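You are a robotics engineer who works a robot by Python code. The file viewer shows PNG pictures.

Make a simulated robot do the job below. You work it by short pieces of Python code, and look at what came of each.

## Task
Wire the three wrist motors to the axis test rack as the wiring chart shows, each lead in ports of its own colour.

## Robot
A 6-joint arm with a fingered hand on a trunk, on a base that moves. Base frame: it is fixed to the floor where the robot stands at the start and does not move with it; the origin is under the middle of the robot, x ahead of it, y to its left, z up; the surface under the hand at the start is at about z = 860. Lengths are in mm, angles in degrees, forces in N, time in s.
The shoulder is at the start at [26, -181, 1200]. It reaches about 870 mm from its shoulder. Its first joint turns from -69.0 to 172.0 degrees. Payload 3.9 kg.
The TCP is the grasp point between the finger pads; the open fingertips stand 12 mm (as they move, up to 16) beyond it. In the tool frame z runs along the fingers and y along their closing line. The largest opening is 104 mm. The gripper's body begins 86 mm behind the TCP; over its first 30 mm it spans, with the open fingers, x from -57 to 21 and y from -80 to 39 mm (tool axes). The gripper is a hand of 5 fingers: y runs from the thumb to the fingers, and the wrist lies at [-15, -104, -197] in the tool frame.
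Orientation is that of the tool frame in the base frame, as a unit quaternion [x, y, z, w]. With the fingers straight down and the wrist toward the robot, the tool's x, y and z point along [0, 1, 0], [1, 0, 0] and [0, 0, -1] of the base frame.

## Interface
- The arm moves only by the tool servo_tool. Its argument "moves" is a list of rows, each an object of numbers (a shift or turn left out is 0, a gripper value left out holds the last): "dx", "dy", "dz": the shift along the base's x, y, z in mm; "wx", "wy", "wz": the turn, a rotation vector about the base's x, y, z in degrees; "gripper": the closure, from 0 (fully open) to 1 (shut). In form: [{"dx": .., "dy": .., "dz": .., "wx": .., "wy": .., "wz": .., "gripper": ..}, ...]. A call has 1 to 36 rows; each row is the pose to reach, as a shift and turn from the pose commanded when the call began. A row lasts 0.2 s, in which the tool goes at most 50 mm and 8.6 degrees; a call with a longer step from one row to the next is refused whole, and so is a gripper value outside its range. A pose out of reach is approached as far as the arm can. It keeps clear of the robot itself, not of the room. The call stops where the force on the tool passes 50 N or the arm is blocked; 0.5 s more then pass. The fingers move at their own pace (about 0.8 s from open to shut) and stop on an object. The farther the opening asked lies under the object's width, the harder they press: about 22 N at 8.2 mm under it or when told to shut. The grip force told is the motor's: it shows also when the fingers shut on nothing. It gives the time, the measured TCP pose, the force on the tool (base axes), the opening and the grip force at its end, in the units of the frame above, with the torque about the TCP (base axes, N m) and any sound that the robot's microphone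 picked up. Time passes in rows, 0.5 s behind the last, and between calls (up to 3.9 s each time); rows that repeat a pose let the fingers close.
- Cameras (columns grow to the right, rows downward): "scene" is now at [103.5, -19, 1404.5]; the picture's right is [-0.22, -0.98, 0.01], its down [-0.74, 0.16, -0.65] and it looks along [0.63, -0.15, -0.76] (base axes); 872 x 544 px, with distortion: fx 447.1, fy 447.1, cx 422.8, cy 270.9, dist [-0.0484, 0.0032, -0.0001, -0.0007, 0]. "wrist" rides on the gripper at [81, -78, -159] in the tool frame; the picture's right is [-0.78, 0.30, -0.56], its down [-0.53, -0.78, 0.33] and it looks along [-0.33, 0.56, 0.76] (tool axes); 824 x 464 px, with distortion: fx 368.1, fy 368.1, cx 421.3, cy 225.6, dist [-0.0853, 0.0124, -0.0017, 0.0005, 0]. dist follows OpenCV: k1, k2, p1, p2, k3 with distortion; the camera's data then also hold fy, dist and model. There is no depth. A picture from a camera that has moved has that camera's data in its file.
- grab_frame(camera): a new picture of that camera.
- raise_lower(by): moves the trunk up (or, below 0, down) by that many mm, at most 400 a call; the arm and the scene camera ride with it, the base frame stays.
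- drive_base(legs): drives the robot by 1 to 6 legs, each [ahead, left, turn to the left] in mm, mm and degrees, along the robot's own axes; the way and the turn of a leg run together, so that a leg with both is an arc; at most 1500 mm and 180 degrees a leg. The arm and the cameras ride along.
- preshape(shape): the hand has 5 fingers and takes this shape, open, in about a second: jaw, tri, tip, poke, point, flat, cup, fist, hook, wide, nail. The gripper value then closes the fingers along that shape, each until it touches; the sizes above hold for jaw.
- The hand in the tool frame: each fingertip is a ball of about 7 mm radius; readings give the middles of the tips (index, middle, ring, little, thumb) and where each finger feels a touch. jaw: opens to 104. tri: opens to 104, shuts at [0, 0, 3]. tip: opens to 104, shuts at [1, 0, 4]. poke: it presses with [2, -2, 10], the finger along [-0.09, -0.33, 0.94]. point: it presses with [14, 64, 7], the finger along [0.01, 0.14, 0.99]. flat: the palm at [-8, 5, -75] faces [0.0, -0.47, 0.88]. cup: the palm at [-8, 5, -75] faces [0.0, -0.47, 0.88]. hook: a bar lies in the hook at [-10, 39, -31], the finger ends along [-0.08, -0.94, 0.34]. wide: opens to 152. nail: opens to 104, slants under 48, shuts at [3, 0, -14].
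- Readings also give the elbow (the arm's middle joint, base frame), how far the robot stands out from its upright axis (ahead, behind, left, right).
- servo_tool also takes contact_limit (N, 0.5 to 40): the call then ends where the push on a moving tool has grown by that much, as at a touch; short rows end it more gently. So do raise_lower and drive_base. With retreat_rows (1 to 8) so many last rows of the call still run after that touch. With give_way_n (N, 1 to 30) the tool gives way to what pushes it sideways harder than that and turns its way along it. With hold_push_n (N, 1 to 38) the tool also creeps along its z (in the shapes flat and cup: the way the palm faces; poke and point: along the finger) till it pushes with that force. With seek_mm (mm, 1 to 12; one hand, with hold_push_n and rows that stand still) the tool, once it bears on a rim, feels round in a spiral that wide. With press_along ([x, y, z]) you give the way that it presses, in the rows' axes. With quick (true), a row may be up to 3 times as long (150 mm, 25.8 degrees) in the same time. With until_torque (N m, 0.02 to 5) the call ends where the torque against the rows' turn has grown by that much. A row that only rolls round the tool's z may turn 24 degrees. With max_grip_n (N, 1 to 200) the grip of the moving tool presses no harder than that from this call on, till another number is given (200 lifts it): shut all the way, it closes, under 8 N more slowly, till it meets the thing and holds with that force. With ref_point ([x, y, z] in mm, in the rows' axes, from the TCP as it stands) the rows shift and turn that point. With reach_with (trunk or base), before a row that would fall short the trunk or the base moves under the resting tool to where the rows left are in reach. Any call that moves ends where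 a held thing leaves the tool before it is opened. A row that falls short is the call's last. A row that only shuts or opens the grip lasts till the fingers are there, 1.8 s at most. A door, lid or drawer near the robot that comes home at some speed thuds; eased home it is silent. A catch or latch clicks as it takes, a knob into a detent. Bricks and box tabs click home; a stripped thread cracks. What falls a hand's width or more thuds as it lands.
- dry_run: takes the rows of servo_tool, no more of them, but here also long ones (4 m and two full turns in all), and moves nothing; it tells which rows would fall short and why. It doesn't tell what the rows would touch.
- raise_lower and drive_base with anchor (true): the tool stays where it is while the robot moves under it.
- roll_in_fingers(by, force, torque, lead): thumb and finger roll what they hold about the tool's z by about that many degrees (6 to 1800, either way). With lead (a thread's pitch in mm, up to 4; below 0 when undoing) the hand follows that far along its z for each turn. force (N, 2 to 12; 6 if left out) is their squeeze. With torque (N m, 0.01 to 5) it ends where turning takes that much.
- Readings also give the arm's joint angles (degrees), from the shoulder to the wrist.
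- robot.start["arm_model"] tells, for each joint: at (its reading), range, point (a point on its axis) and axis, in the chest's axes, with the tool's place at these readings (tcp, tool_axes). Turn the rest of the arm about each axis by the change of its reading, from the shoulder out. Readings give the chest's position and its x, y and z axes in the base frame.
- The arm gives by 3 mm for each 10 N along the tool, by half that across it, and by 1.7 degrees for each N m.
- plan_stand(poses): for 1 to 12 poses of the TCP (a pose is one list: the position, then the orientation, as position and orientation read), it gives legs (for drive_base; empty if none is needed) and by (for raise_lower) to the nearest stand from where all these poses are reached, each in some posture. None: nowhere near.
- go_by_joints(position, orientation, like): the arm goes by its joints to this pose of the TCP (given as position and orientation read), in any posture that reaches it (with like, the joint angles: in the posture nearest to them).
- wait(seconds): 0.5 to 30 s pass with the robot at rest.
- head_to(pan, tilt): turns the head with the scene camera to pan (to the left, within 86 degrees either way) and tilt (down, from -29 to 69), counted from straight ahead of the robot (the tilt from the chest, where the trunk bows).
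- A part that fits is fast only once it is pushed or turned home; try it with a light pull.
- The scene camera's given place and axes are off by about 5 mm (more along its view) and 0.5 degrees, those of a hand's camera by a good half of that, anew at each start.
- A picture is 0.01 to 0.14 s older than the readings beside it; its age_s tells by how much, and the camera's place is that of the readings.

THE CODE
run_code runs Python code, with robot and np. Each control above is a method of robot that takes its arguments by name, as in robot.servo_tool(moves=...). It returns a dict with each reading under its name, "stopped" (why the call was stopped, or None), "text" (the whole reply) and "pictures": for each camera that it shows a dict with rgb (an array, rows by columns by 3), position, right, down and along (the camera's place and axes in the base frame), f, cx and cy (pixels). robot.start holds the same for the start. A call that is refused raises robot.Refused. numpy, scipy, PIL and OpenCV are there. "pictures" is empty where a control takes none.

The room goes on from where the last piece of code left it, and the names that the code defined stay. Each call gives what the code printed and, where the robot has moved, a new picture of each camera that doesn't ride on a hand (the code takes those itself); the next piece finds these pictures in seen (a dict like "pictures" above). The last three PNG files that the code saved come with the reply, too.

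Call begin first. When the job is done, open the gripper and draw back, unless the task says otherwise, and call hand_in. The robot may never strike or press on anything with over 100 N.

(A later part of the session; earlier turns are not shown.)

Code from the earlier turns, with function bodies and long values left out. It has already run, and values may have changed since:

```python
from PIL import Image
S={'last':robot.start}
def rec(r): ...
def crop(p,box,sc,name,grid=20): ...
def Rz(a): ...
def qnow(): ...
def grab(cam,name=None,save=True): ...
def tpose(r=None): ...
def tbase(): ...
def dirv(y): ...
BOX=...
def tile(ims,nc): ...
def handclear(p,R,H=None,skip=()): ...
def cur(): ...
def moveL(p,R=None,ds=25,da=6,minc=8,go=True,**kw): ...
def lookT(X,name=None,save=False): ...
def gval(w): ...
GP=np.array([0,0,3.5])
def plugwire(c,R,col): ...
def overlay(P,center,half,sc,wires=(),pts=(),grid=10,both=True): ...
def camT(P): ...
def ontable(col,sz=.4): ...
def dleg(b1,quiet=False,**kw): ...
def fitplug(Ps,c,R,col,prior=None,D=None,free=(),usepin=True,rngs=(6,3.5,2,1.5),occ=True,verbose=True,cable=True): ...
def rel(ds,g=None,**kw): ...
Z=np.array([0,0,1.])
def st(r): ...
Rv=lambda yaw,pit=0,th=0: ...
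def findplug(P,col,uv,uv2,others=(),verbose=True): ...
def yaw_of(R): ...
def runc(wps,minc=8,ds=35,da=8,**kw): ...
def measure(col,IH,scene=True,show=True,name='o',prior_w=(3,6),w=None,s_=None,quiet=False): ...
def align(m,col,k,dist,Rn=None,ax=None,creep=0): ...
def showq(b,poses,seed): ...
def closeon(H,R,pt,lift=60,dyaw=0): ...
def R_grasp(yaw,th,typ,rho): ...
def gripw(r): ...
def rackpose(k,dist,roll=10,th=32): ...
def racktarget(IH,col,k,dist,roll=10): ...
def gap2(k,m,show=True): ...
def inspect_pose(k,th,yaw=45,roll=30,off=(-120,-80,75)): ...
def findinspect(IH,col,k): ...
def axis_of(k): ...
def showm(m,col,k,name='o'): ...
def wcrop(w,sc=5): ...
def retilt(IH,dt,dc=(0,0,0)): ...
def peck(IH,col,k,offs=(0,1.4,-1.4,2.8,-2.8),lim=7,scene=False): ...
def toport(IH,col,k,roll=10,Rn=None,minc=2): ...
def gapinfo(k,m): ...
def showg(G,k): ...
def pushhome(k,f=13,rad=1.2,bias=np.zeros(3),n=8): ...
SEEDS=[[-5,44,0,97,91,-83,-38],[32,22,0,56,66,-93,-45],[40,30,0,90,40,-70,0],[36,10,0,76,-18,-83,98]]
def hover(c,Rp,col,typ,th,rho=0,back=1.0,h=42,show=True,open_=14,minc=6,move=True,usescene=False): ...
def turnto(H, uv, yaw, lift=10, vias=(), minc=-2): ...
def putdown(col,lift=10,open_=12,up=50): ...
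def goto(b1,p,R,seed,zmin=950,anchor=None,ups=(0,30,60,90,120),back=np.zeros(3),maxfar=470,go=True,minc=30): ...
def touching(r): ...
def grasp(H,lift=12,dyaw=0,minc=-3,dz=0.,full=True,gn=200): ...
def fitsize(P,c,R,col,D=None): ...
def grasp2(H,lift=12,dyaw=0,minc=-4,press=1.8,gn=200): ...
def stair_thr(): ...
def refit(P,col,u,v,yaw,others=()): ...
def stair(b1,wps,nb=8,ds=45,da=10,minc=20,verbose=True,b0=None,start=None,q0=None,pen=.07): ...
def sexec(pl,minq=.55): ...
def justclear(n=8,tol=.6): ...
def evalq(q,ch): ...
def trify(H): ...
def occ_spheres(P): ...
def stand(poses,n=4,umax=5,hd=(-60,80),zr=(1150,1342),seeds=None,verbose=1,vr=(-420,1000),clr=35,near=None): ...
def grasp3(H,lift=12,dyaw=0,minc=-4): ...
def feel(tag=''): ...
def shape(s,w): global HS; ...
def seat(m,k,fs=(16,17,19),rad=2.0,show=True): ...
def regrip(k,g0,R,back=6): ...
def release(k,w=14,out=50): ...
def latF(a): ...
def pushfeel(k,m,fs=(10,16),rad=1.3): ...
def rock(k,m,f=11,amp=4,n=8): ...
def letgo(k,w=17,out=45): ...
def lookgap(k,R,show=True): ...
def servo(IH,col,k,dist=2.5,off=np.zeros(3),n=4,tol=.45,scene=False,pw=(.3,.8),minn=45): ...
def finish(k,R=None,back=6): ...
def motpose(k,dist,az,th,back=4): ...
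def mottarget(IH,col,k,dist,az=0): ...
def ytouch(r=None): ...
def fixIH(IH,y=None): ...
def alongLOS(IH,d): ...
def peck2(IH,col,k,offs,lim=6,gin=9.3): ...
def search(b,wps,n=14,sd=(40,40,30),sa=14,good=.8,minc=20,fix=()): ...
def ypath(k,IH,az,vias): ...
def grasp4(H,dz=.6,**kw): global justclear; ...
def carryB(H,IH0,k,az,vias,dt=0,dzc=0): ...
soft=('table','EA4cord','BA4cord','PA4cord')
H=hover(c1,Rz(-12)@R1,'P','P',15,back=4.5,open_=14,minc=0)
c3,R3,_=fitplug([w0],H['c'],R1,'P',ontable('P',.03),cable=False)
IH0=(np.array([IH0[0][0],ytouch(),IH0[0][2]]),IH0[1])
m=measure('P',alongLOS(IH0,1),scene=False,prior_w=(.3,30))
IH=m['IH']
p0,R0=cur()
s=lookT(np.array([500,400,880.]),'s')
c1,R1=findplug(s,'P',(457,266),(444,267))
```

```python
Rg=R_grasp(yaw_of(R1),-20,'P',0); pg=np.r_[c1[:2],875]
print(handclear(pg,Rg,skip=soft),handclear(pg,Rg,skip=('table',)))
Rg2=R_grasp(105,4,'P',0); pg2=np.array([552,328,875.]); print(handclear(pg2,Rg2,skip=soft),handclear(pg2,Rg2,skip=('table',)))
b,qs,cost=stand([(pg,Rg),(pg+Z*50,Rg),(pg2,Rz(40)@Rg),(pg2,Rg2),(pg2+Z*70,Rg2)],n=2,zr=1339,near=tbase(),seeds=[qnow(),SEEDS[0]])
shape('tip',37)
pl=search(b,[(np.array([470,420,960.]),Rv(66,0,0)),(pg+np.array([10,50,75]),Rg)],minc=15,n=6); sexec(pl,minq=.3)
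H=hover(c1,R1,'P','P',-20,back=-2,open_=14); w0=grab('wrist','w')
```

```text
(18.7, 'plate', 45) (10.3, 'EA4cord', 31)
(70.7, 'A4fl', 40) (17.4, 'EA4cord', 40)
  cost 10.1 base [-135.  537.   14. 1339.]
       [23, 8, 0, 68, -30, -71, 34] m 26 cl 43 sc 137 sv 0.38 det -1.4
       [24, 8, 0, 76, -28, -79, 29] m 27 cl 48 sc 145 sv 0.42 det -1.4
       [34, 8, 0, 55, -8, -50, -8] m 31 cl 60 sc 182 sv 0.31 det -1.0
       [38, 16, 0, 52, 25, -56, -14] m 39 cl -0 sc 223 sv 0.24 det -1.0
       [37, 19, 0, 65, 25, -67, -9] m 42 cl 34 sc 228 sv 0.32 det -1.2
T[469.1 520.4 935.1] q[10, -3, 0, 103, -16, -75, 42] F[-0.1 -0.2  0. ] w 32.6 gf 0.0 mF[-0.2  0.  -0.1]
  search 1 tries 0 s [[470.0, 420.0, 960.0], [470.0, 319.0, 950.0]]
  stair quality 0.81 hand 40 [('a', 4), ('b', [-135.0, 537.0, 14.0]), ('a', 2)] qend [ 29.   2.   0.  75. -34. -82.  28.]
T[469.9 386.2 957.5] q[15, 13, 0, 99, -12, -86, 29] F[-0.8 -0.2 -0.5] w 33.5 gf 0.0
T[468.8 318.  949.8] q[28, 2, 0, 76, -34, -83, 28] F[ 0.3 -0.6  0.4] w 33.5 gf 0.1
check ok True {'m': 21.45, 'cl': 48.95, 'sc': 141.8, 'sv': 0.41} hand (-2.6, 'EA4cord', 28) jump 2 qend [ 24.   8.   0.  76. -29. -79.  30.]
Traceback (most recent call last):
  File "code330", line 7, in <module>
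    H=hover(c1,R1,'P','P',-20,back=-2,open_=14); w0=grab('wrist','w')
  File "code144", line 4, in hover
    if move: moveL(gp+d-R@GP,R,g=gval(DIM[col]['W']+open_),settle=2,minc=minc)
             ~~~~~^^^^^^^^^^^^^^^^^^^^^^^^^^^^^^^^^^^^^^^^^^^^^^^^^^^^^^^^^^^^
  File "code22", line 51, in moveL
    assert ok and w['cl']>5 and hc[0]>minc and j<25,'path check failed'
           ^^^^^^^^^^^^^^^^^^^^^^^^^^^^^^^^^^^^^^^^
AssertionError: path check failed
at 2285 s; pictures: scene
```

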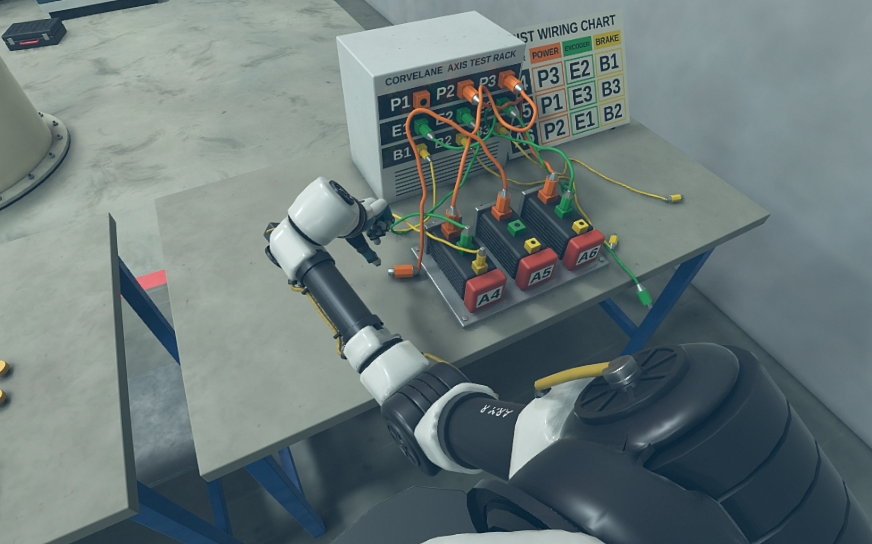

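```python
moveL(pg+np.array([4,22,36]),Rg,settle=2,minc=5,g=gval(23.4+14))
H=hover(c1,R1,'P','P',-20,back=-2,move=False); w0=grab('wrist','w')
```

```text
check ok True {'m': 20.91, 'cl': 66.24, 'sc': 138.28, 'sv': 0.41} hand (16.7, 'EA4cord', 28) jump 3 qend [ 25.   5.   0.  73. -32. -78.  31.]
T[463.  291.6 910.2] q[24, 5, 0, 74, -32, -78, 31] F[-0.3 -0.5 -0.5] w 33.5 gf 0.0 mF[ 0.4 -0.2 -0.5]
  fit P [461.8 269.2 872.3] axis [ 0.44  0.89 -0.12] yaw 63.8 n [131] mad 0.31 sd [0.05 0.09 0.04 0.22 0.22]
  cam-cmd [-0.1  0.3 -0.9] shift [2.2 0.3 0. ]
at 2287 s; pictures: scene, o.png, w.png
```

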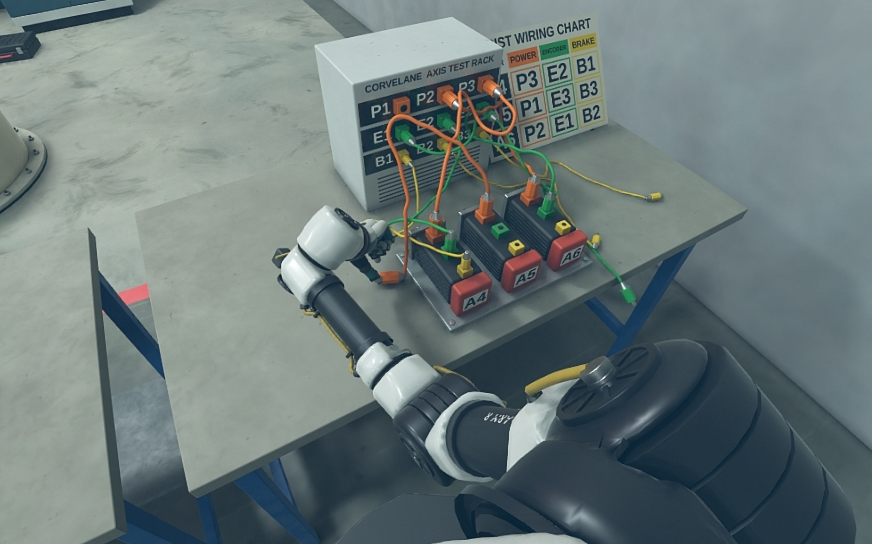

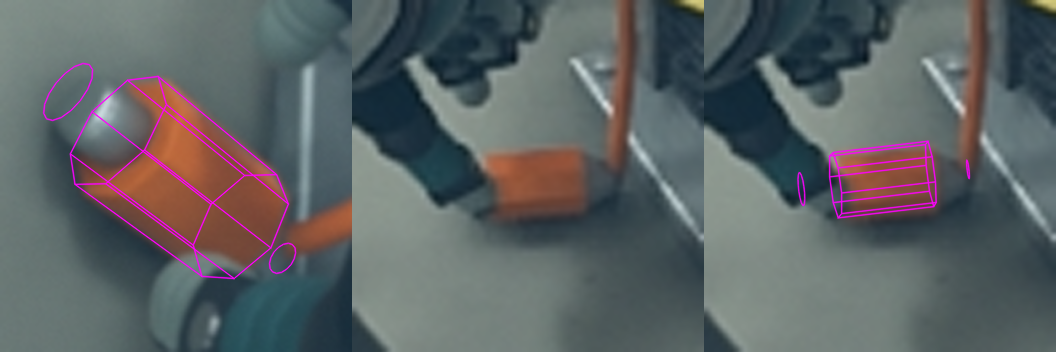

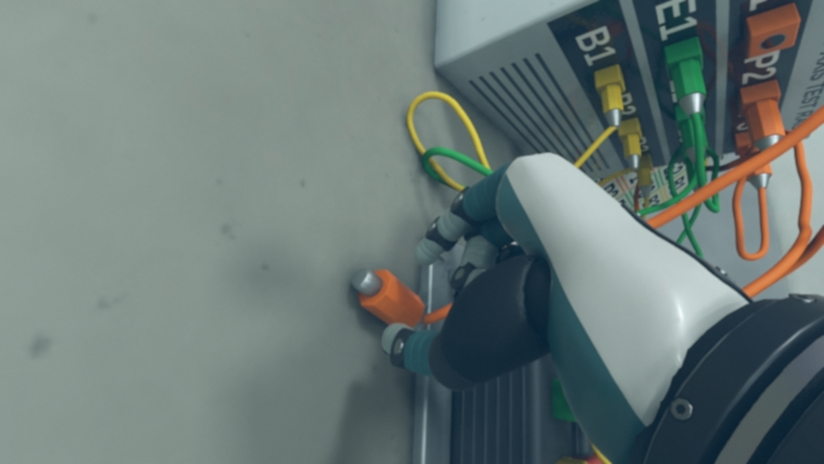

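```python
SOFT={k:BOX.pop(k) for k in ('EA4cord','BA4cord')}
H['c']=np.array([461,269.5,872.3]); H['R']=Rz(65)
IH0=grasp3(H,lift=6); print(H['held'],H['ok'])
if H['held']:
    turnto(H,(552,332),108,lift=6,vias=[((490,320),80,7)],minc=0)
    r=rel([-Z*z for z in np.linspace(2,7.5,5)],contact_limit=2.)
    rec(robot.wait(seconds=1))
    rel([Z*0]*3,g=gval(23.4+8)); rel([Z*0]*2,g=gval(23.4+16)); d=-cur()[1][:,2]; rel([d*5,d*15,d*30,d*55])
BOX.update(SOFT)
w0=grab('wrist','w'); s=lookT(np.array([540,330,880.]),'s')
```

```text
check ok True {'m': 23.96, 'cl': 94.72, 'sc': 137.82, 'sv': 0.38} hand (8.5, 'table', 0) jump 2 qend [ 24.   7.   0.  68. -31. -73.  34.]
T[462.1 271.8 877.6] q[23, 7, 0, 70, -31, -73, 34] F[-0.6 -0.6  0. ] w 33.5 gf 0.1
T[461.7 271.9 872.9] q[23, 7, 0, 68, -31, -72, 35] F[0.3 0.8 0.1] w 34.0 gf 0.1
  STOPPED: stopped in row 7: the force on the tool changed by as much as was asked; the commanded pos
    None
T[462.1 271.7 873.6] q[23, 7, 0, 69, -31, -72, 35] F[0.5 0.  0.6] w 34.0 gf 0.0
T[462.4 271.7 873.8] q[23, 7, 0, 68, -31, -72, 35] F[ 0.3 -0.4  0.8] w 15.3 gf 21.4 t:i---T mF[-0.   0.1  0.2]
T[463.  272.7 879.9] q[23, 7, 0, 70, -31, -73, 34] F[ 0.1 -0.1 -0.6] w 15.3 gf 22.1 t:i---T mF[-0.1 -0.2 -0.5]
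  IH [-2.7 -0.3  1.9] touch widths [23.8 23.9 24.3 24.2] [[-0.5, 11.8, 4.7], None, None, None, [0.0, -12.4, 2.7]]
True True
check ok True {'m': 20.32, 'cl': 106.82, 'sc': 136.75, 'sv': 0.33} hand (9.0, 'table', 0) jump 9 qend [ 33.   8.   0.  58.  -7. -52. -11.]
T[552.1 334.7 880.3] q[32, 8, 0, 60, -7, -52, -10] F[ 0.3  0.3 -0.2] w 15.3 gf 21.9 t:i---T
T[551.6 333.4 873.2] q[32, 8, 0, 59, -8, -51, -10] F[-1.1 -0.6  0.7] w 15.3 gf 22.1 t:i---T
T[551.7 333.5 872.7] q[32, 8, 0, 59, -8, -51, -10] F[0.6 0.1 0.4] w 28.8 gf 0.1 t:----T mF[-0.1 -0.1  0.4]
T[551.7 333.5 872.7] q[32, 8, 0, 59, -8, -51, -10] F[ 0.8 -0.2 -0.2] w 35.4 gf 0.1 mF[-0.1 -0.   0.3]
T[544.4 353.  924.9] q[32, 6, 0, 69, -8, -61, -11] F[-0.6  1.2  0.3] w 35.6 gf 0.0
at 2304 s; pictures: scene, w.png
```

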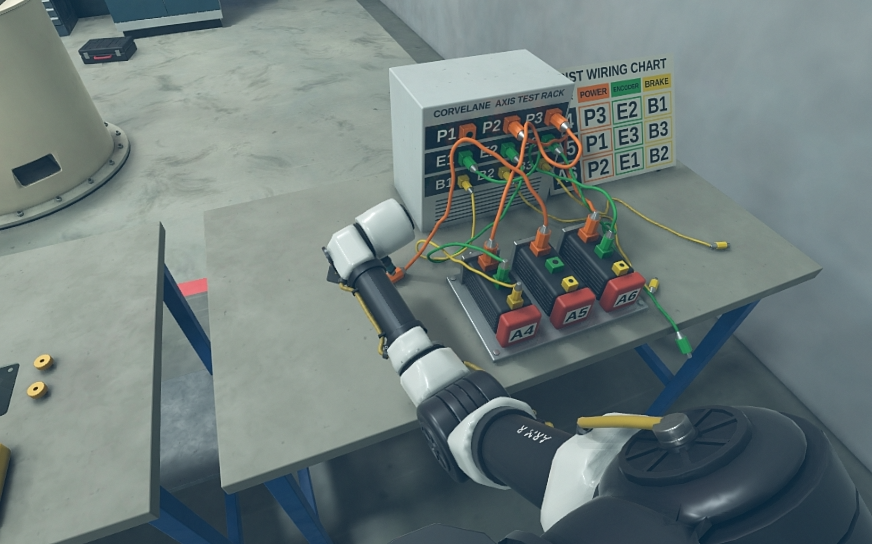

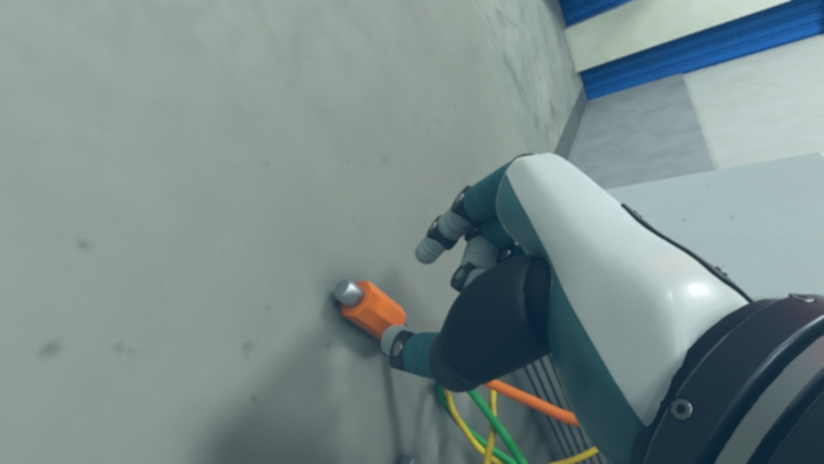

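```python
c1,R1=findplug(w0,'P',(378,312),(347,293))
def hard(f,*a,**k):
    sv={x:BOX.pop(x) for x in list(BOX) if x.endswith('cord')}
    try: return f(*a,**k)
    finally: BOX.update(sv)
Rg=R_grasp(yaw_of(R1),6,'P',0); pg=np.r_[c1[:2],875]
print(handclear(pg,Rg,skip=soft),handclear(pg,Rg,skip=('table',)))
for bb in (tbase(),[-90,600,10,1339],[-70,660,15,1339]):
    showq(bb,[(pg,Rg)],qnow()); hard(showq,bb,[(pg,Rg)],qnow())
```

```text
fit P [549.2 335.3 876.2] axis [-0.28  0.95 -0.09] yaw 106.6 n [131] mad 0.15 sd [0.28 0.32 0.37 0.3  0.2 ]
(70.7, 'A4fl', 40) (18.3, 'EA4cord', 40)
   True [ 36.  17.   0.  55.  29. -57. -15.] {'m': 40.23, 'cl': -4.57, 'sc': 220.25, 'sv': 0.26, 'det': -1.02}
   True [ 36.  17.   0.  55.  29. -57. -15.] {'m': 40.23, 'cl': 43.14, 'sc': 220.25, 'sv': 0.26, 'det': -1.02}
   True [ 31.  21.   0.  62.  35. -61. -18.] {'m': 44.14, 'cl': -4.56, 'sc': 216.62, 'sv': 0.29, 'det': -1.09}
   True [ 31.  21.   0.  62.  35. -61. -18.] {'m': 44.14, 'cl': 43.14, 'sc': 216.62, 'sv': 0.29, 'det': -1.09}
   True [ 20.  36.   0.  69.  49. -58. -16.] {'m': 57.0, 'cl': -4.56, 'sc': 250.22, 'sv': 0.28, 'det': -0.93}
   True [ 20.  36.   0.  69.  49. -58. -16.] {'m': 57.0, 'cl': 43.14, 'sc': 250.22, 'sv': 0.28, 'det': -0.93}
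at 2304 s; pictures: none, as the robot has not moved
```

```python
shape('tri',38); dleg([-90,600,10],quiet=True,anchor=True)
H=hard(hover,c1,Rz(-7)@R1,'P','P',6,back=4,open_=14)
w0=camT(grab('wrist','w',False)); c3,R3,_=fitplug([w0],H['c'],Rz(106),'P',ontable('P',.03),cable=False); H['c']=c3; H['R']=R3
Image.fromarray(tile(overlay(w0,c3,70,4,plugwire(c3,R3,'P'),grid=0),2)).save('o1.png')
y=yaw_of(R3); R=R_grasp(y-7,6,'P',0); pt=np.r_[c3[:2],872.3]-dirv(y)*4-R@GP-H['off']; pt[2]=880
hard(runc,[(np.r_[pt[:2],900],R),(pt,R)],ds=12,minc=0,settle=1)
r=rel([-Z*z for z in np.linspace(1.5,8,6)]+[-Z*8],contact_limit=2.5); justclear(tol=1.0)
m0=measure('P',(R.T@(c3-tpose()[0]),R.T@Rz(y)),scene=False,prior_w=(1,20))
```

```text
T[545.1 353.1 924.7] q[32, 6, 0, 70, -8, -62, -11] F[-0.4 -0.3 -0.5] w 34.5 gf 0.1 mF[0.1 0.  0. ]
check ok True {'m': 33.43, 'cl': 82.02, 'sc': 164.86, 'sv': 0.39} hand (46.2, 'table', 45) jump 6 qend [ 25.  21.   0.  79.  28. -68.  -3.]
T[527.9 343.1 916.4] q[25, 21, 0, 80, 28, -68, -3] F[-0.5  0.1  0.1] w 34.5 gf 0.0 mF[ 0.1 -0.1 -0.2]
  fit P [551.7 331.4 872.3] axis [-0.29  0.95 -0.09] yaw 106.9 n [167] mad 0.40 sd [0.06 0.07 0.04 0.35 0.22]
  cam-cmd [-0.9 -0.8 -2.8] shift [ 2.5 -3.9  0. ]
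  fit P [551.7 331.3 872.3] axis [-0.29  0.95 -0.09] yaw 106.8 n [163] mad 0.38 sd [0.06 0.07 0.04 0.36 0.22]
check ok True {'m': 43.24, 'cl': 48.99, 'sc': 201.14, 'sv': 0.3} hand (8.0, 'table', 45) jump 4 qend [ 31.  20.   0.  63.  29. -60. -10.]
T[553.2 327.6 878.2] q[30, 20, 0, 64, 30, -60, -10] F[ 0.5  0.2 -0.5] w 34.5 gf 0.0
T[553.5 328.1 873.4] q[31, 20, 0, 63, 29, -59, -10] F[-1.4 -0.3  1.3] w 34.7 gf 0.1
  STOPPED: stopped in row 6: the force on the tool changed by as much as was asked; the commanded pos t:-m---
  clear at 873.3 (touch 873.7)
  pnp holes 0 edges 0 [0. 0. 0.] sd [1. 1. 1.]
  in hand c [ 5.2 -4.5 -3.5] tilt 3.3 skew -1.1 | tip [542.6 361.3 878.7] axis [-0.19  0.98  0.05] | true-cmd [ 0.1 -0.8 -0.1] [158]
at 2317 s; pictures: scene, o1.png, o.png
```

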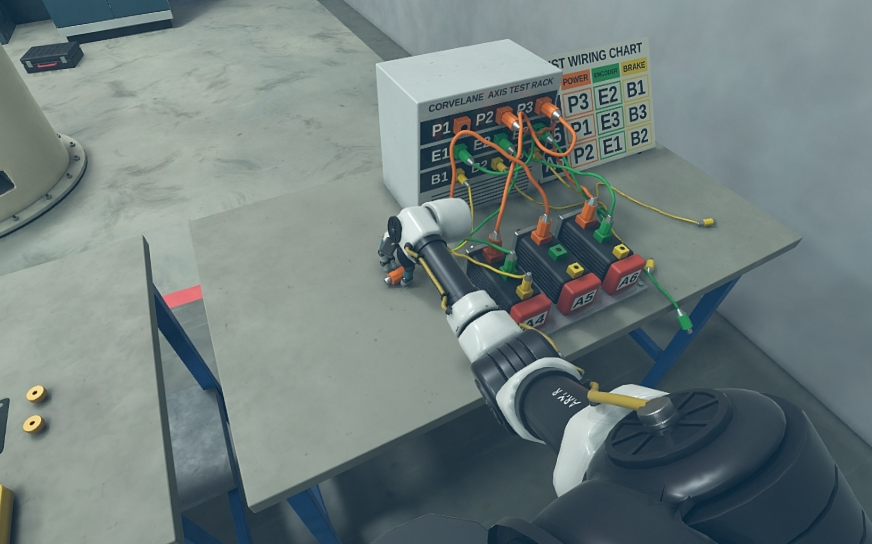

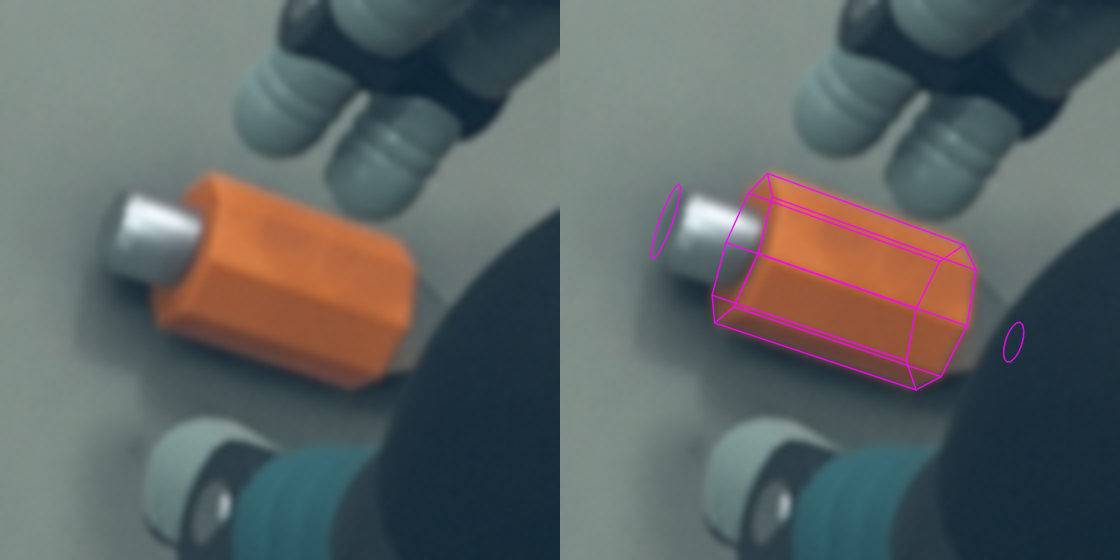

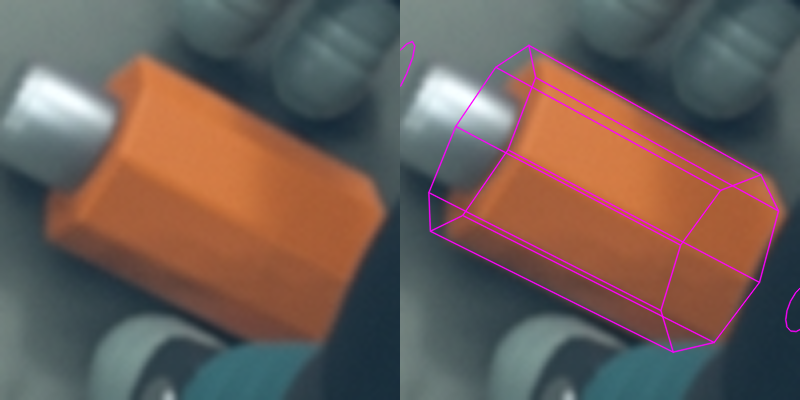

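```python
rel([Z*1.2,Z*2.3,Z*2.3])
r=rel([Z*0]*3,g=1.0,max_grip_n=200); pz=tpose()
r=rel([Z*z for z in (3,8,12,12,12)]); print([gripw(rec(robot.wait(seconds=.5))) for i in range(2)],S['last']['touch'])
IH0=(np.array([4.,ytouch(),pz[0][2]-872.6+.4]),R.T@Rz(y-7)); print(IH0[0])
m=measure('P',IH0,scene=True,prior_w=(.3,6))
```

```text
T[552.1 327.2 876.3] q[30, 20, 0, 63, 29, -60, -10] F[-0.7 -0.1  0.2] w 34.9 gf 0.0
T[552.2 327.2 876.5] q[30, 20, 0, 63, 30, -60, -10] F[-0.2 -0.4  0.7] w 18.3 gf 22.0 t:im--T mF[-0.  -0.1  0.4]
T[553.3 326.9 889.3] q[30, 21, 0, 66, 29, -62, -9] F[ 0.5  0.1 -0.3] w 18.1 gf 21.7 t:im--T mF[-0.1 -0.4 -0.6]
[24.5, 24.6] [[8.2, 11.9, 4.3], [-8.7, 11.3, 3.6], None, None, [-0.8, -12.7, 2.3]]
[ 4.   -0.55  4.3 ]
  pnp holes 0 edges 0 [0. 0. 0.] sd [1. 1. 1.]
  in hand c [ 0.8 -0.   3. ] tilt 4.2 skew 2.2 | tip [549.1 359.2 886.3] axis [-0.13  0.99  0.03] | true-cmd [ 0.   0.4 -1.1] [98, 31]
at 2321 s; pictures: scene, o.png
```

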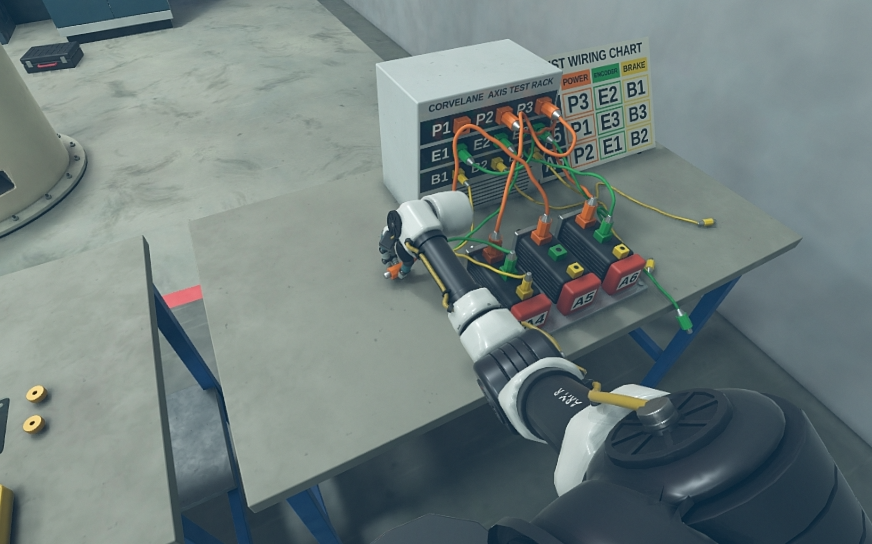

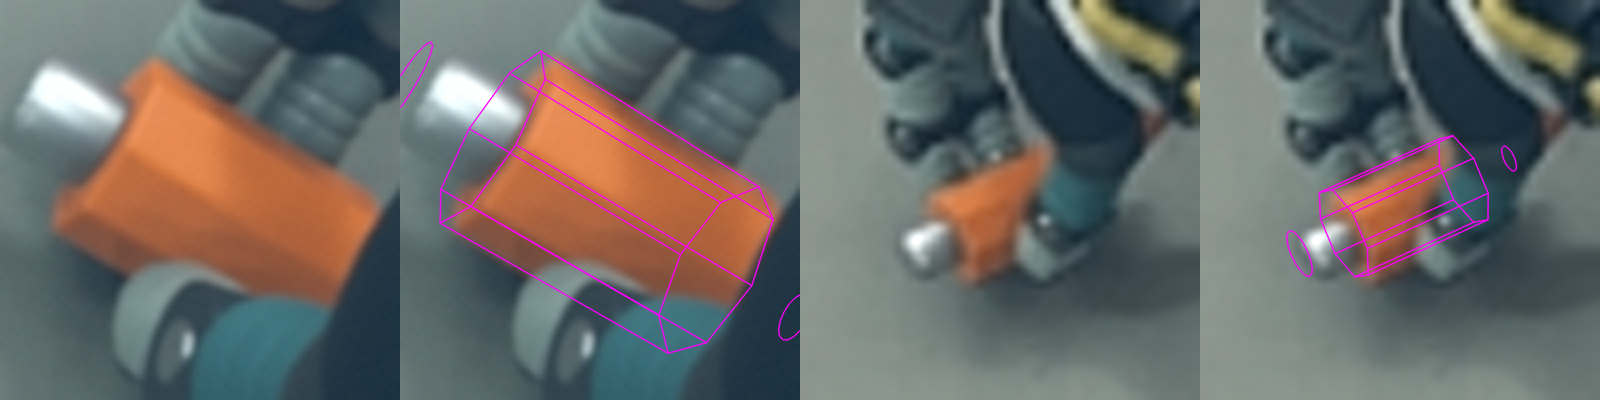

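```python
IH1=(m['IH'][0]+np.array([-2.6,0,0]),m['IH'][1])
m=measure('P',IH1,scene=True,prior_w=(.3,6)); IH=m['IH']
for roll in (0,8): print(roll,handclear(*racktarget(IH,'P','P1',-13,roll),skip=('rackports',)))
pr,Rr=racktarget(IH,'P','P1',35,2); pr2,_=racktarget(IH,'P','P1',-13,2)
b,qs,cost=stand([(pr,Rr),(pr2,Rr),(pr+Z*40,Rr)],n=3,zr=(1250,1342),near=[-35,545,5],seeds=[[54,14,0,59,-24,-96,83]])
```

```text
pnp holes 0 edges 0 [0. 0. 0.] sd [1. 1. 1.]
  in hand c [0.7 0.5 3.9] tilt 3.6 skew 1.8 | tip [549.4 359.2 885.6] axis [-0.14  0.99  0.04] | true-cmd [ 0.   0.4 -1.1] [97, 29]
0 (19.2, 'rack', 4)
8 (19.2, 'rack', 4)
  cost 5.9 base [ -22.  507.    0. 1342.]
       [57, 6, 0, 55, -32, -102, 75] m 13 cl 92 sc 259 sv 0.31 det -1.5
       [70, 5, 0, 28, -33, -90, 83] m 25 cl 57 sc 284 sv 0.15 det -0.9
       [61, 6, 0, 55, -33, -105, 73] m 10 cl 118 sc 268 sv 0.31 det -1.5
at 2321 s; pictures: o.png
```

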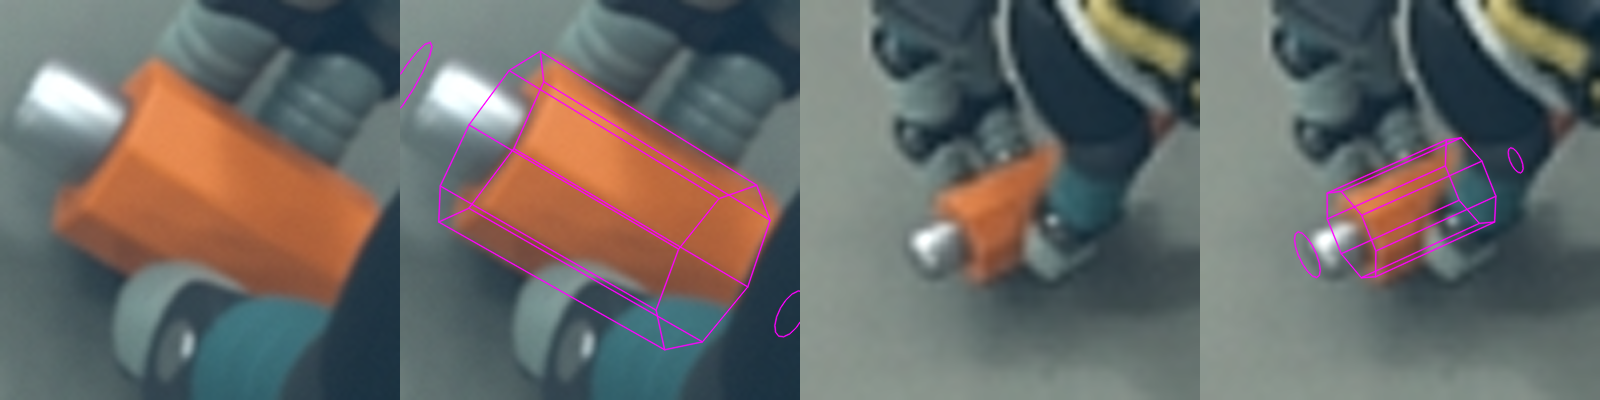

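```python
for roll in (2,-5):
  pr,Rr=racktarget(IH,'P','P1',25,roll); pr2,_=racktarget(IH,'P','P1',-13,roll)
  for bb in ([5,455,0,1339],[-10,485,5,1339],[-15,495,10,1339],[-10,485,5,1300]):
    print(roll,bb,round(np.hypot(290-bb[0],652-bb[1]))); showq(bb,[(pr,Rr),(pr2,Rr)],qs[0])
```

```text
2 [5, 455, 0, 1339] 346
   True [  53.   -0.    0.   63.  -37. -108.   75.] {'m': 7.22, 'cl': 84.09, 'sc': 239.8, 'sv': 0.37, 'det': -1.55}
   True [  61.   -0.    0.   48.  -36. -101.   80.] {'m': 13.53, 'cl': 56.96, 'sc': 261.34, 'sv': 0.27, 'det': -1.43}
2 [-10, 485, 5, 1339] 343
   True [  53.    9.    0.   64.  -31. -108.   75.] {'m': 7.15, 'cl': 84.12, 'sc': 252.61, 'sv': 0.36, 'det': -1.48}
   True [  61.    9.    0.   48.  -31. -101.   79.] {'m': 14.4, 'cl': 56.96, 'sc': 273.21, 'sv': 0.26, 'det': -1.37}
2 [-15, 495, 10, 1339] 343
   True [  50.   17.    0.   68.  -25. -110.   76.] {'m': 4.7, 'cl': 84.1, 'sc': 258.84, 'sv': 0.36, 'det': -1.37}
   True [  58.   16.    0.   52.  -27. -103.   79.] {'m': 12.07, 'cl': 56.96, 'sc': 278.44, 'sv': 0.28, 'det': -1.35}
2 [-10, 485, 5, 1300] 343
   True [  57.   10.    0.   65.  -32. -112.   72.] {'m': 3.43, 'cl': 71.7, 'sc': 262.27, 'sv': 0.36, 'det': -1.45}
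   True [  65.    9.    0.   49.  -32. -104.   76.] {'m': 10.56, 'cl': 56.96, 'sc': 280.37, 'sv': 0.27, 'det': -1.38}
-5 [5, 455, 0, 1339] 346
   True [  52.   -2.    0.   62.  -45. -105.   75.] {'m': 10.34, 'cl': 79.47, 'sc': 233.66, 'sv': 0.36, 'det': -1.59}
   True [ 59.  -2.   0.  47. -44. -99.  81.] {'m': 15.78, 'cl': 51.04, 'sc': 255.96, 'sv': 0.27, 'det': -1.46}
-5 [-10, 485, 5, 1339] 343
   True [  51.    7.    0.   63.  -39. -105.   75.] {'m': 10.06, 'cl': 79.47, 'sc': 245.2, 'sv': 0.36, 'det': -1.54}
   True [ 59.   6.   0.  47. -39. -99.  80.] {'m': 16.49, 'cl': 51.04, 'sc': 266.71, 'sv': 0.27, 'det': -1.41}
-5 [-15, 495, 10, 1339] 343
   True [  48.   15.    0.   67.  -34. -107.   76.] {'m': 7.53, 'cl': 79.47, 'sc': 250.59, 'sv': 0.37, 'det': -1.45}
   True [  56.   13.    0.   52.  -35. -101.   79.] {'m': 14.23, 'cl': 51.04, 'sc': 271.17, 'sv': 0.29, 'det': -1.41}
-5 [-10, 485, 5, 1300] 343
   True [  55.    7.    0.   64.  -40. -108.   72.] {'m': 6.54, 'cl': 69.08, 'sc': 255.36, 'sv': 0.37, 'det': -1.52}
   True [  63.    7.    0.   49.  -40. -102.   77.] {'m': 12.83, 'cl': 51.04, 'sc': 274.38, 'sv': 0.28, 'det': -1.44}
at 2321 s; pictures: none, as the robot has not moved
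```

```python
b=np.array([-14,490,3,1339.]); pr,Rr=racktarget(IH,'P','P1',32,-3)
r=hard(runc,[(np.array([552,345,960.]),cur()[1])],contact_limit=4); assert not r['stopped']
wps=[(np.array([550,370,1090.]),Rv(65,0,15)),(np.array([565,280,1150.]),Rv(20,0,20)),(np.array([580,160,1140.]),Rv(3,0,14)),(pr+Z*12,Rr)]
pl=search(b,wps,minc=12,n=10,sd=(15,25,20),sa=6,good=.7); sexec(pl,minq=.45)
m=measure('P',IH,scene=False,prior_w=(.15,4)); Image.fromarray(m['w']['rgb']).save('w.png'); s=lookT(np.array([560,150,1000.]),'s')
```

```text
check ok True {'m': 41.99, 'cl': 70.96, 'sc': 214.51, 'sv': 0.34} hand (40.8, 'table', 45) jump 4 qend [ 32.  21.   0.  77.  27. -73.  -3.]
T[552.3 345.2 959. ] q[31, 21, 0, 78, 27, -73, -3] F[-0.7  0.3  0.1] w 17.9 gf 21.6 t:im--T
  search 1 tries 1 s [[550.0, 370.0, 1090.0], [565.0, 280.0, 1150.0], [580.0, 160.0, 1140.0], [589.0, 129.0, 1120.0]]
  stair quality 0.83 hand 46 [('a', 13), ('b', [-24.0, 505.0, 4.0]), ('a', 1), ('b', [-14.0, 490.0, 3.0])] qend [  54.    6.    0.   62.  -38. -106.   74.]
T[ 586.3  146.6 1129.2] q[64, 22, 0, 41, -27, -90, 78] F[0.6 1.1 0.5] w 17.4 gf 22.0 t:im--T
T[ 589.1  129.4 1120.6] q[55, 8, 0, 60, -37, -105, 74] F[-0.7 -0.3  0.6] w 17.5 gf 21.6 t:im--T
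  pnp holes 0 edges 103 [0.4 1.8 0.9] sd [0.34 0.25 0.2 ]
  in hand c [ 0.4 -0.3  4.1] tilt 5.0 skew 2.3 | tip [ 619.8  128.  1114.9] axis [ 1.   -0.01 -0.03] | true-cmd [ 0.1  0.5 -0. ] [106]
at 2337 s; pictures: scene, o.png, w.png
```

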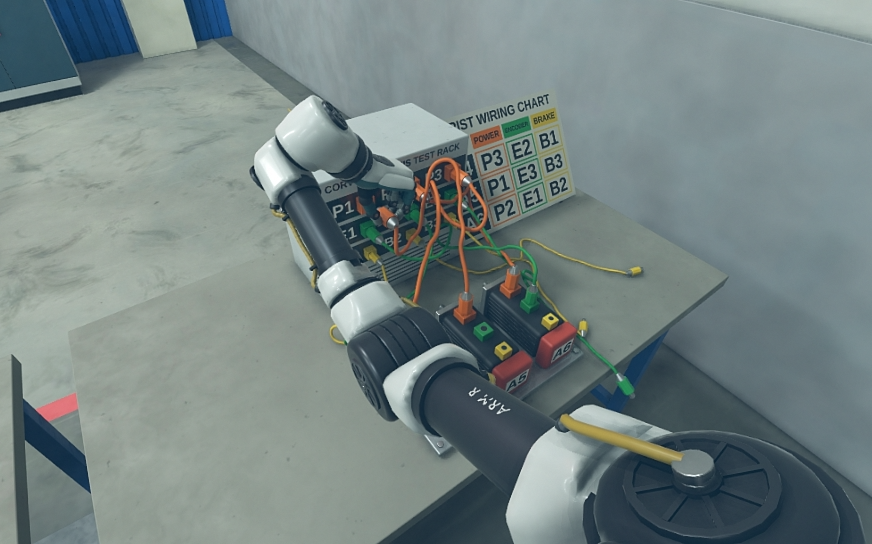

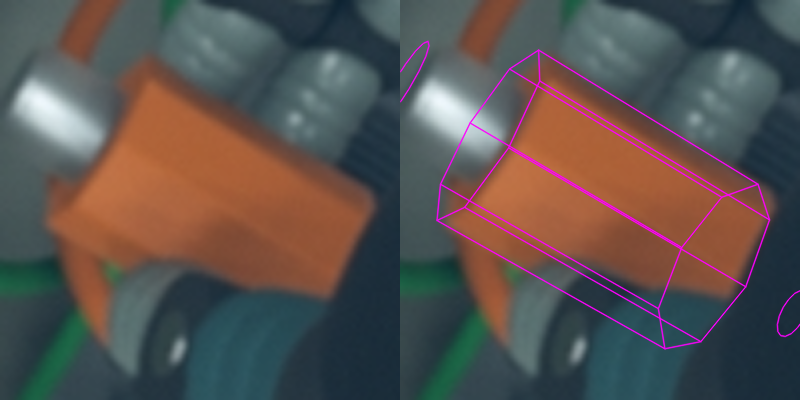

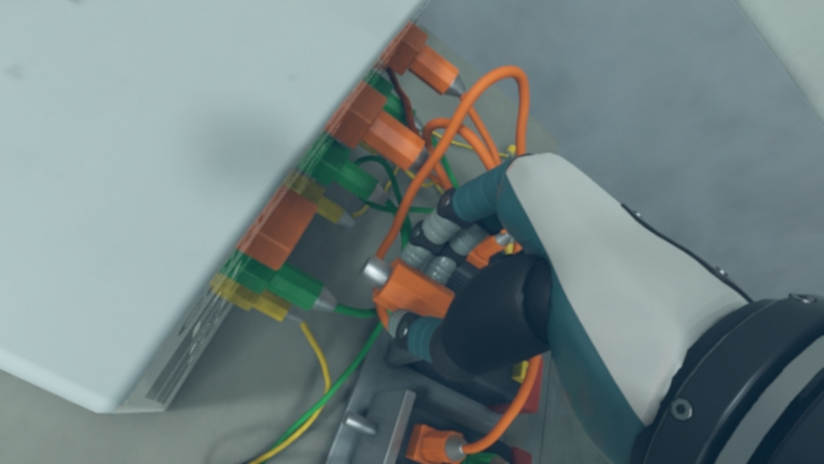

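```python
IH=m['IH']
p,R=align(m,'P','P1',5); moveL(p+Z*2.5,R,minc=3,settle=1,ds=12,contact_limit=5)
m,ok=peck2(IH,'P','P1',[(2.8,0),(1.3,0),(4.3,0),(-.2,0)]); print(ok)
G=gapinfo('P1',m); showg(G,'P1')
```

```text
check ok True {'m': 10.96, 'cl': 69.59, 'sc': 252.43, 'sv': 0.31} hand (18.2, 'rackports', 2) jump 3 qend [  57.    6.    0.   54.  -37. -100.   78.]
T[ 616.1  128.3 1110.9] q[57, 5, 0, 55, -38, -101, 77] F[-0.3  0.2  0.4] w 17.6 gf 22.1 t:im--T
  PECK (2.8, 0) start l,t 2.5 0.1 | end l,t 1.7 1.0 | depth 5.9 gap 8.4 (n 96) F [-5.2 -0.9 -0.9] []
True
  gap 8.1 axis [ 1.    0.03 -0.06] body off [0.  0.2 2.7] in hand [-1.9 -0.4  3.5] [89]
at 2343 s; pictures: scene, o.png
```

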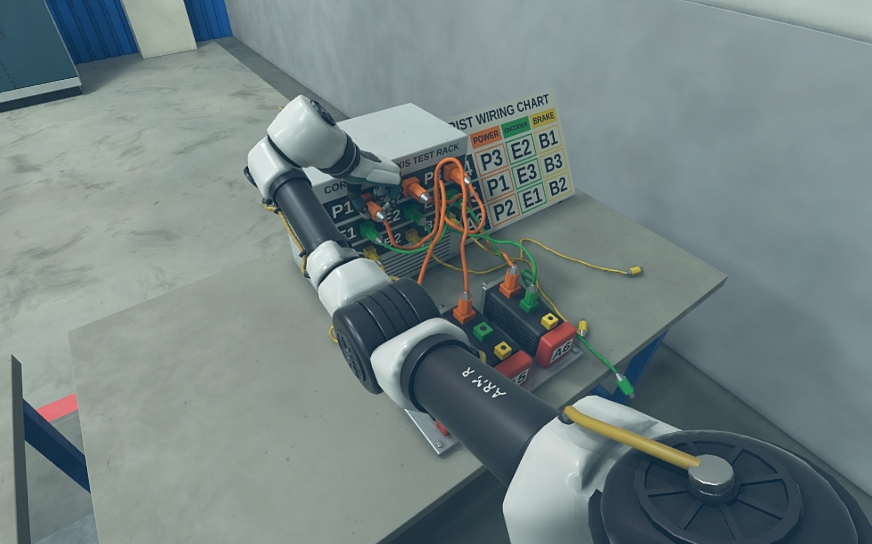

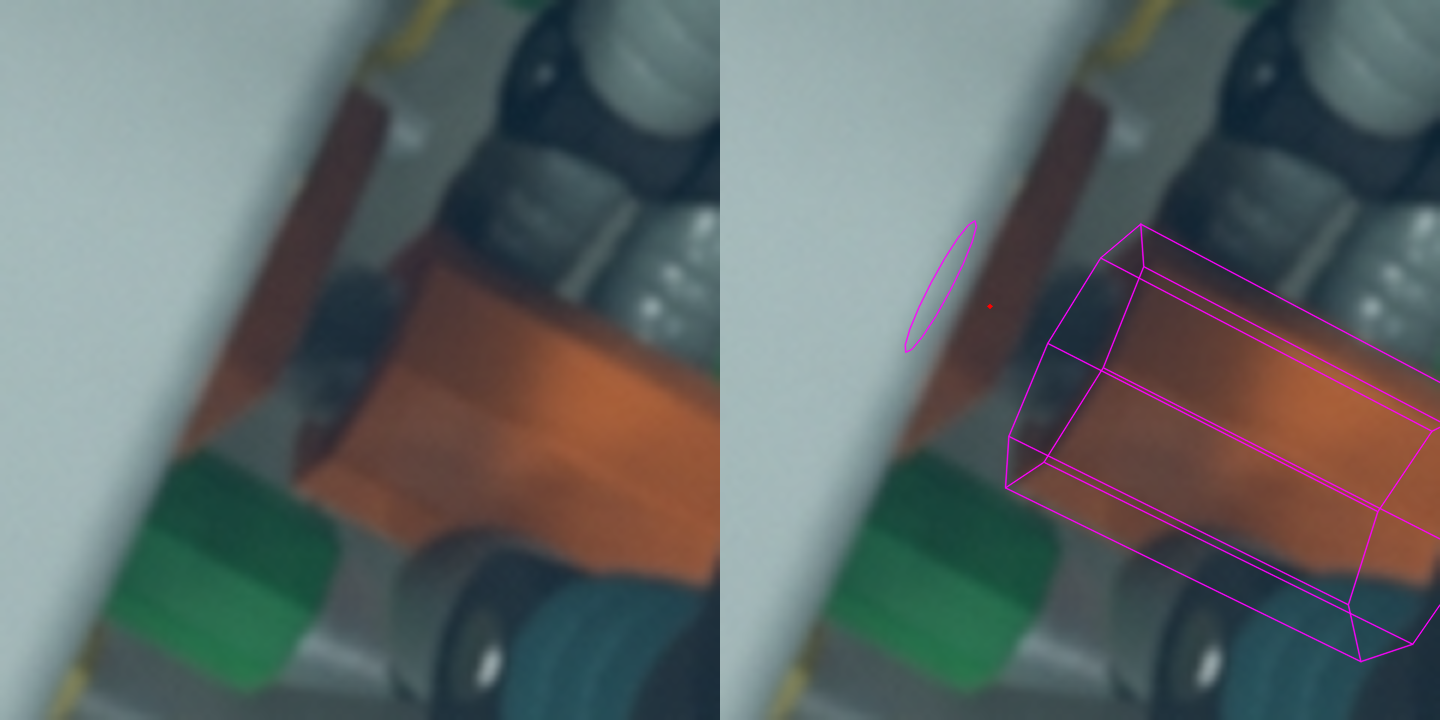

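```python
r=rock('P1',m); G=gapinfo('P1',m); showg(G,'P1'); print(S['last']['touch'])
```

```text
T[ 632.9  127.8 1110.7] q[61, 5, 0, 45, -38, -97, 80] F[-10.3  -0.8  -1.3] w 17.6 gf 22.1 t:im--T
  depth by hand 10.4 [] [9.0, 15.4, 2.7] [-1.3, -18.1, 3.2]
  gap 3.4 axis [ 1.    0.   -0.08] body off [0.  0.9 2.6] in hand [-1.7 -0.9  3.3] [87]
[[8.1, 11.1, 3.1], [-8.9, 11.5, 4.1], None, None, [-2.2, -13.8, 3.2]]
at 2346 s; pictures: scene, o.png
```

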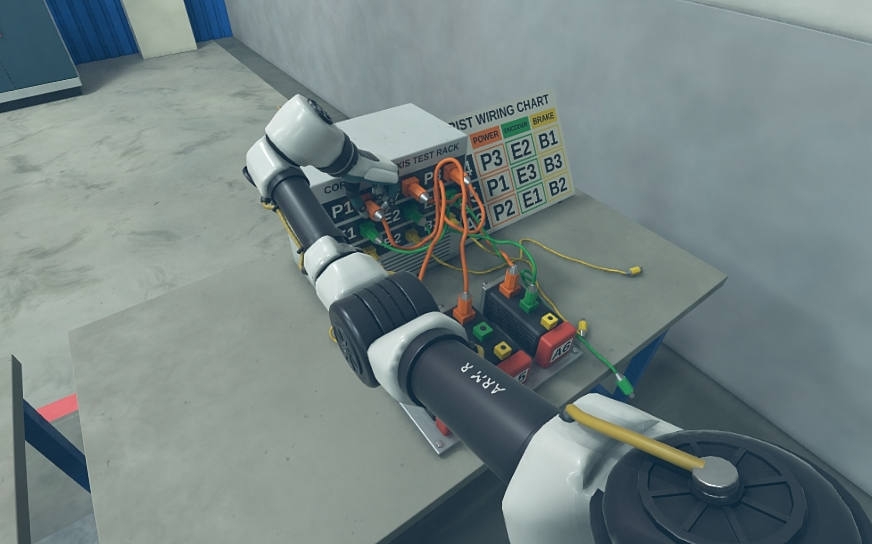

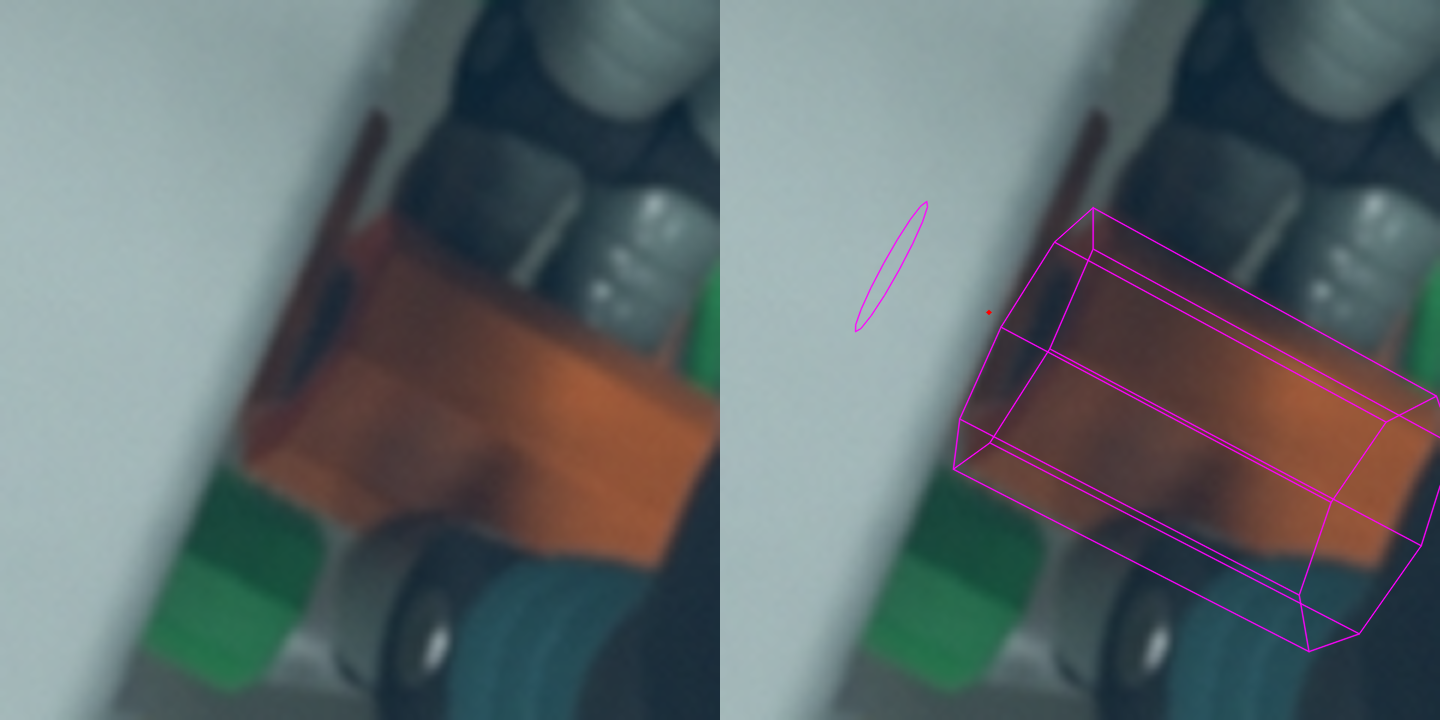

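```python
sn=pushfeel('P1',m,fs=(16,)); print(S['last']['touch']); w=grab('wrist','w',False)
Image.fromarray(crop(w,(340,220,480,350),6,None,0)).save('o.png')
```

```text
T[ 636.2  128.7 1110.7] q[62, 5, 0, 43, -38, -96, 81] F[-12.2  -1.1  -1.1] w 17.2 gf 22.6 t:im--T
  heard: snap
   ['heard: snap']
  depth by hand 13.7 thumb [-1.3, -18.1, 3.2]
[[8.7, 11.1, 3.2], [-9.1, 9.7, 4.2], None, None, [-0.9, -12.9, 3.8]]
at 2349 s; pictures: scene, o.png
```

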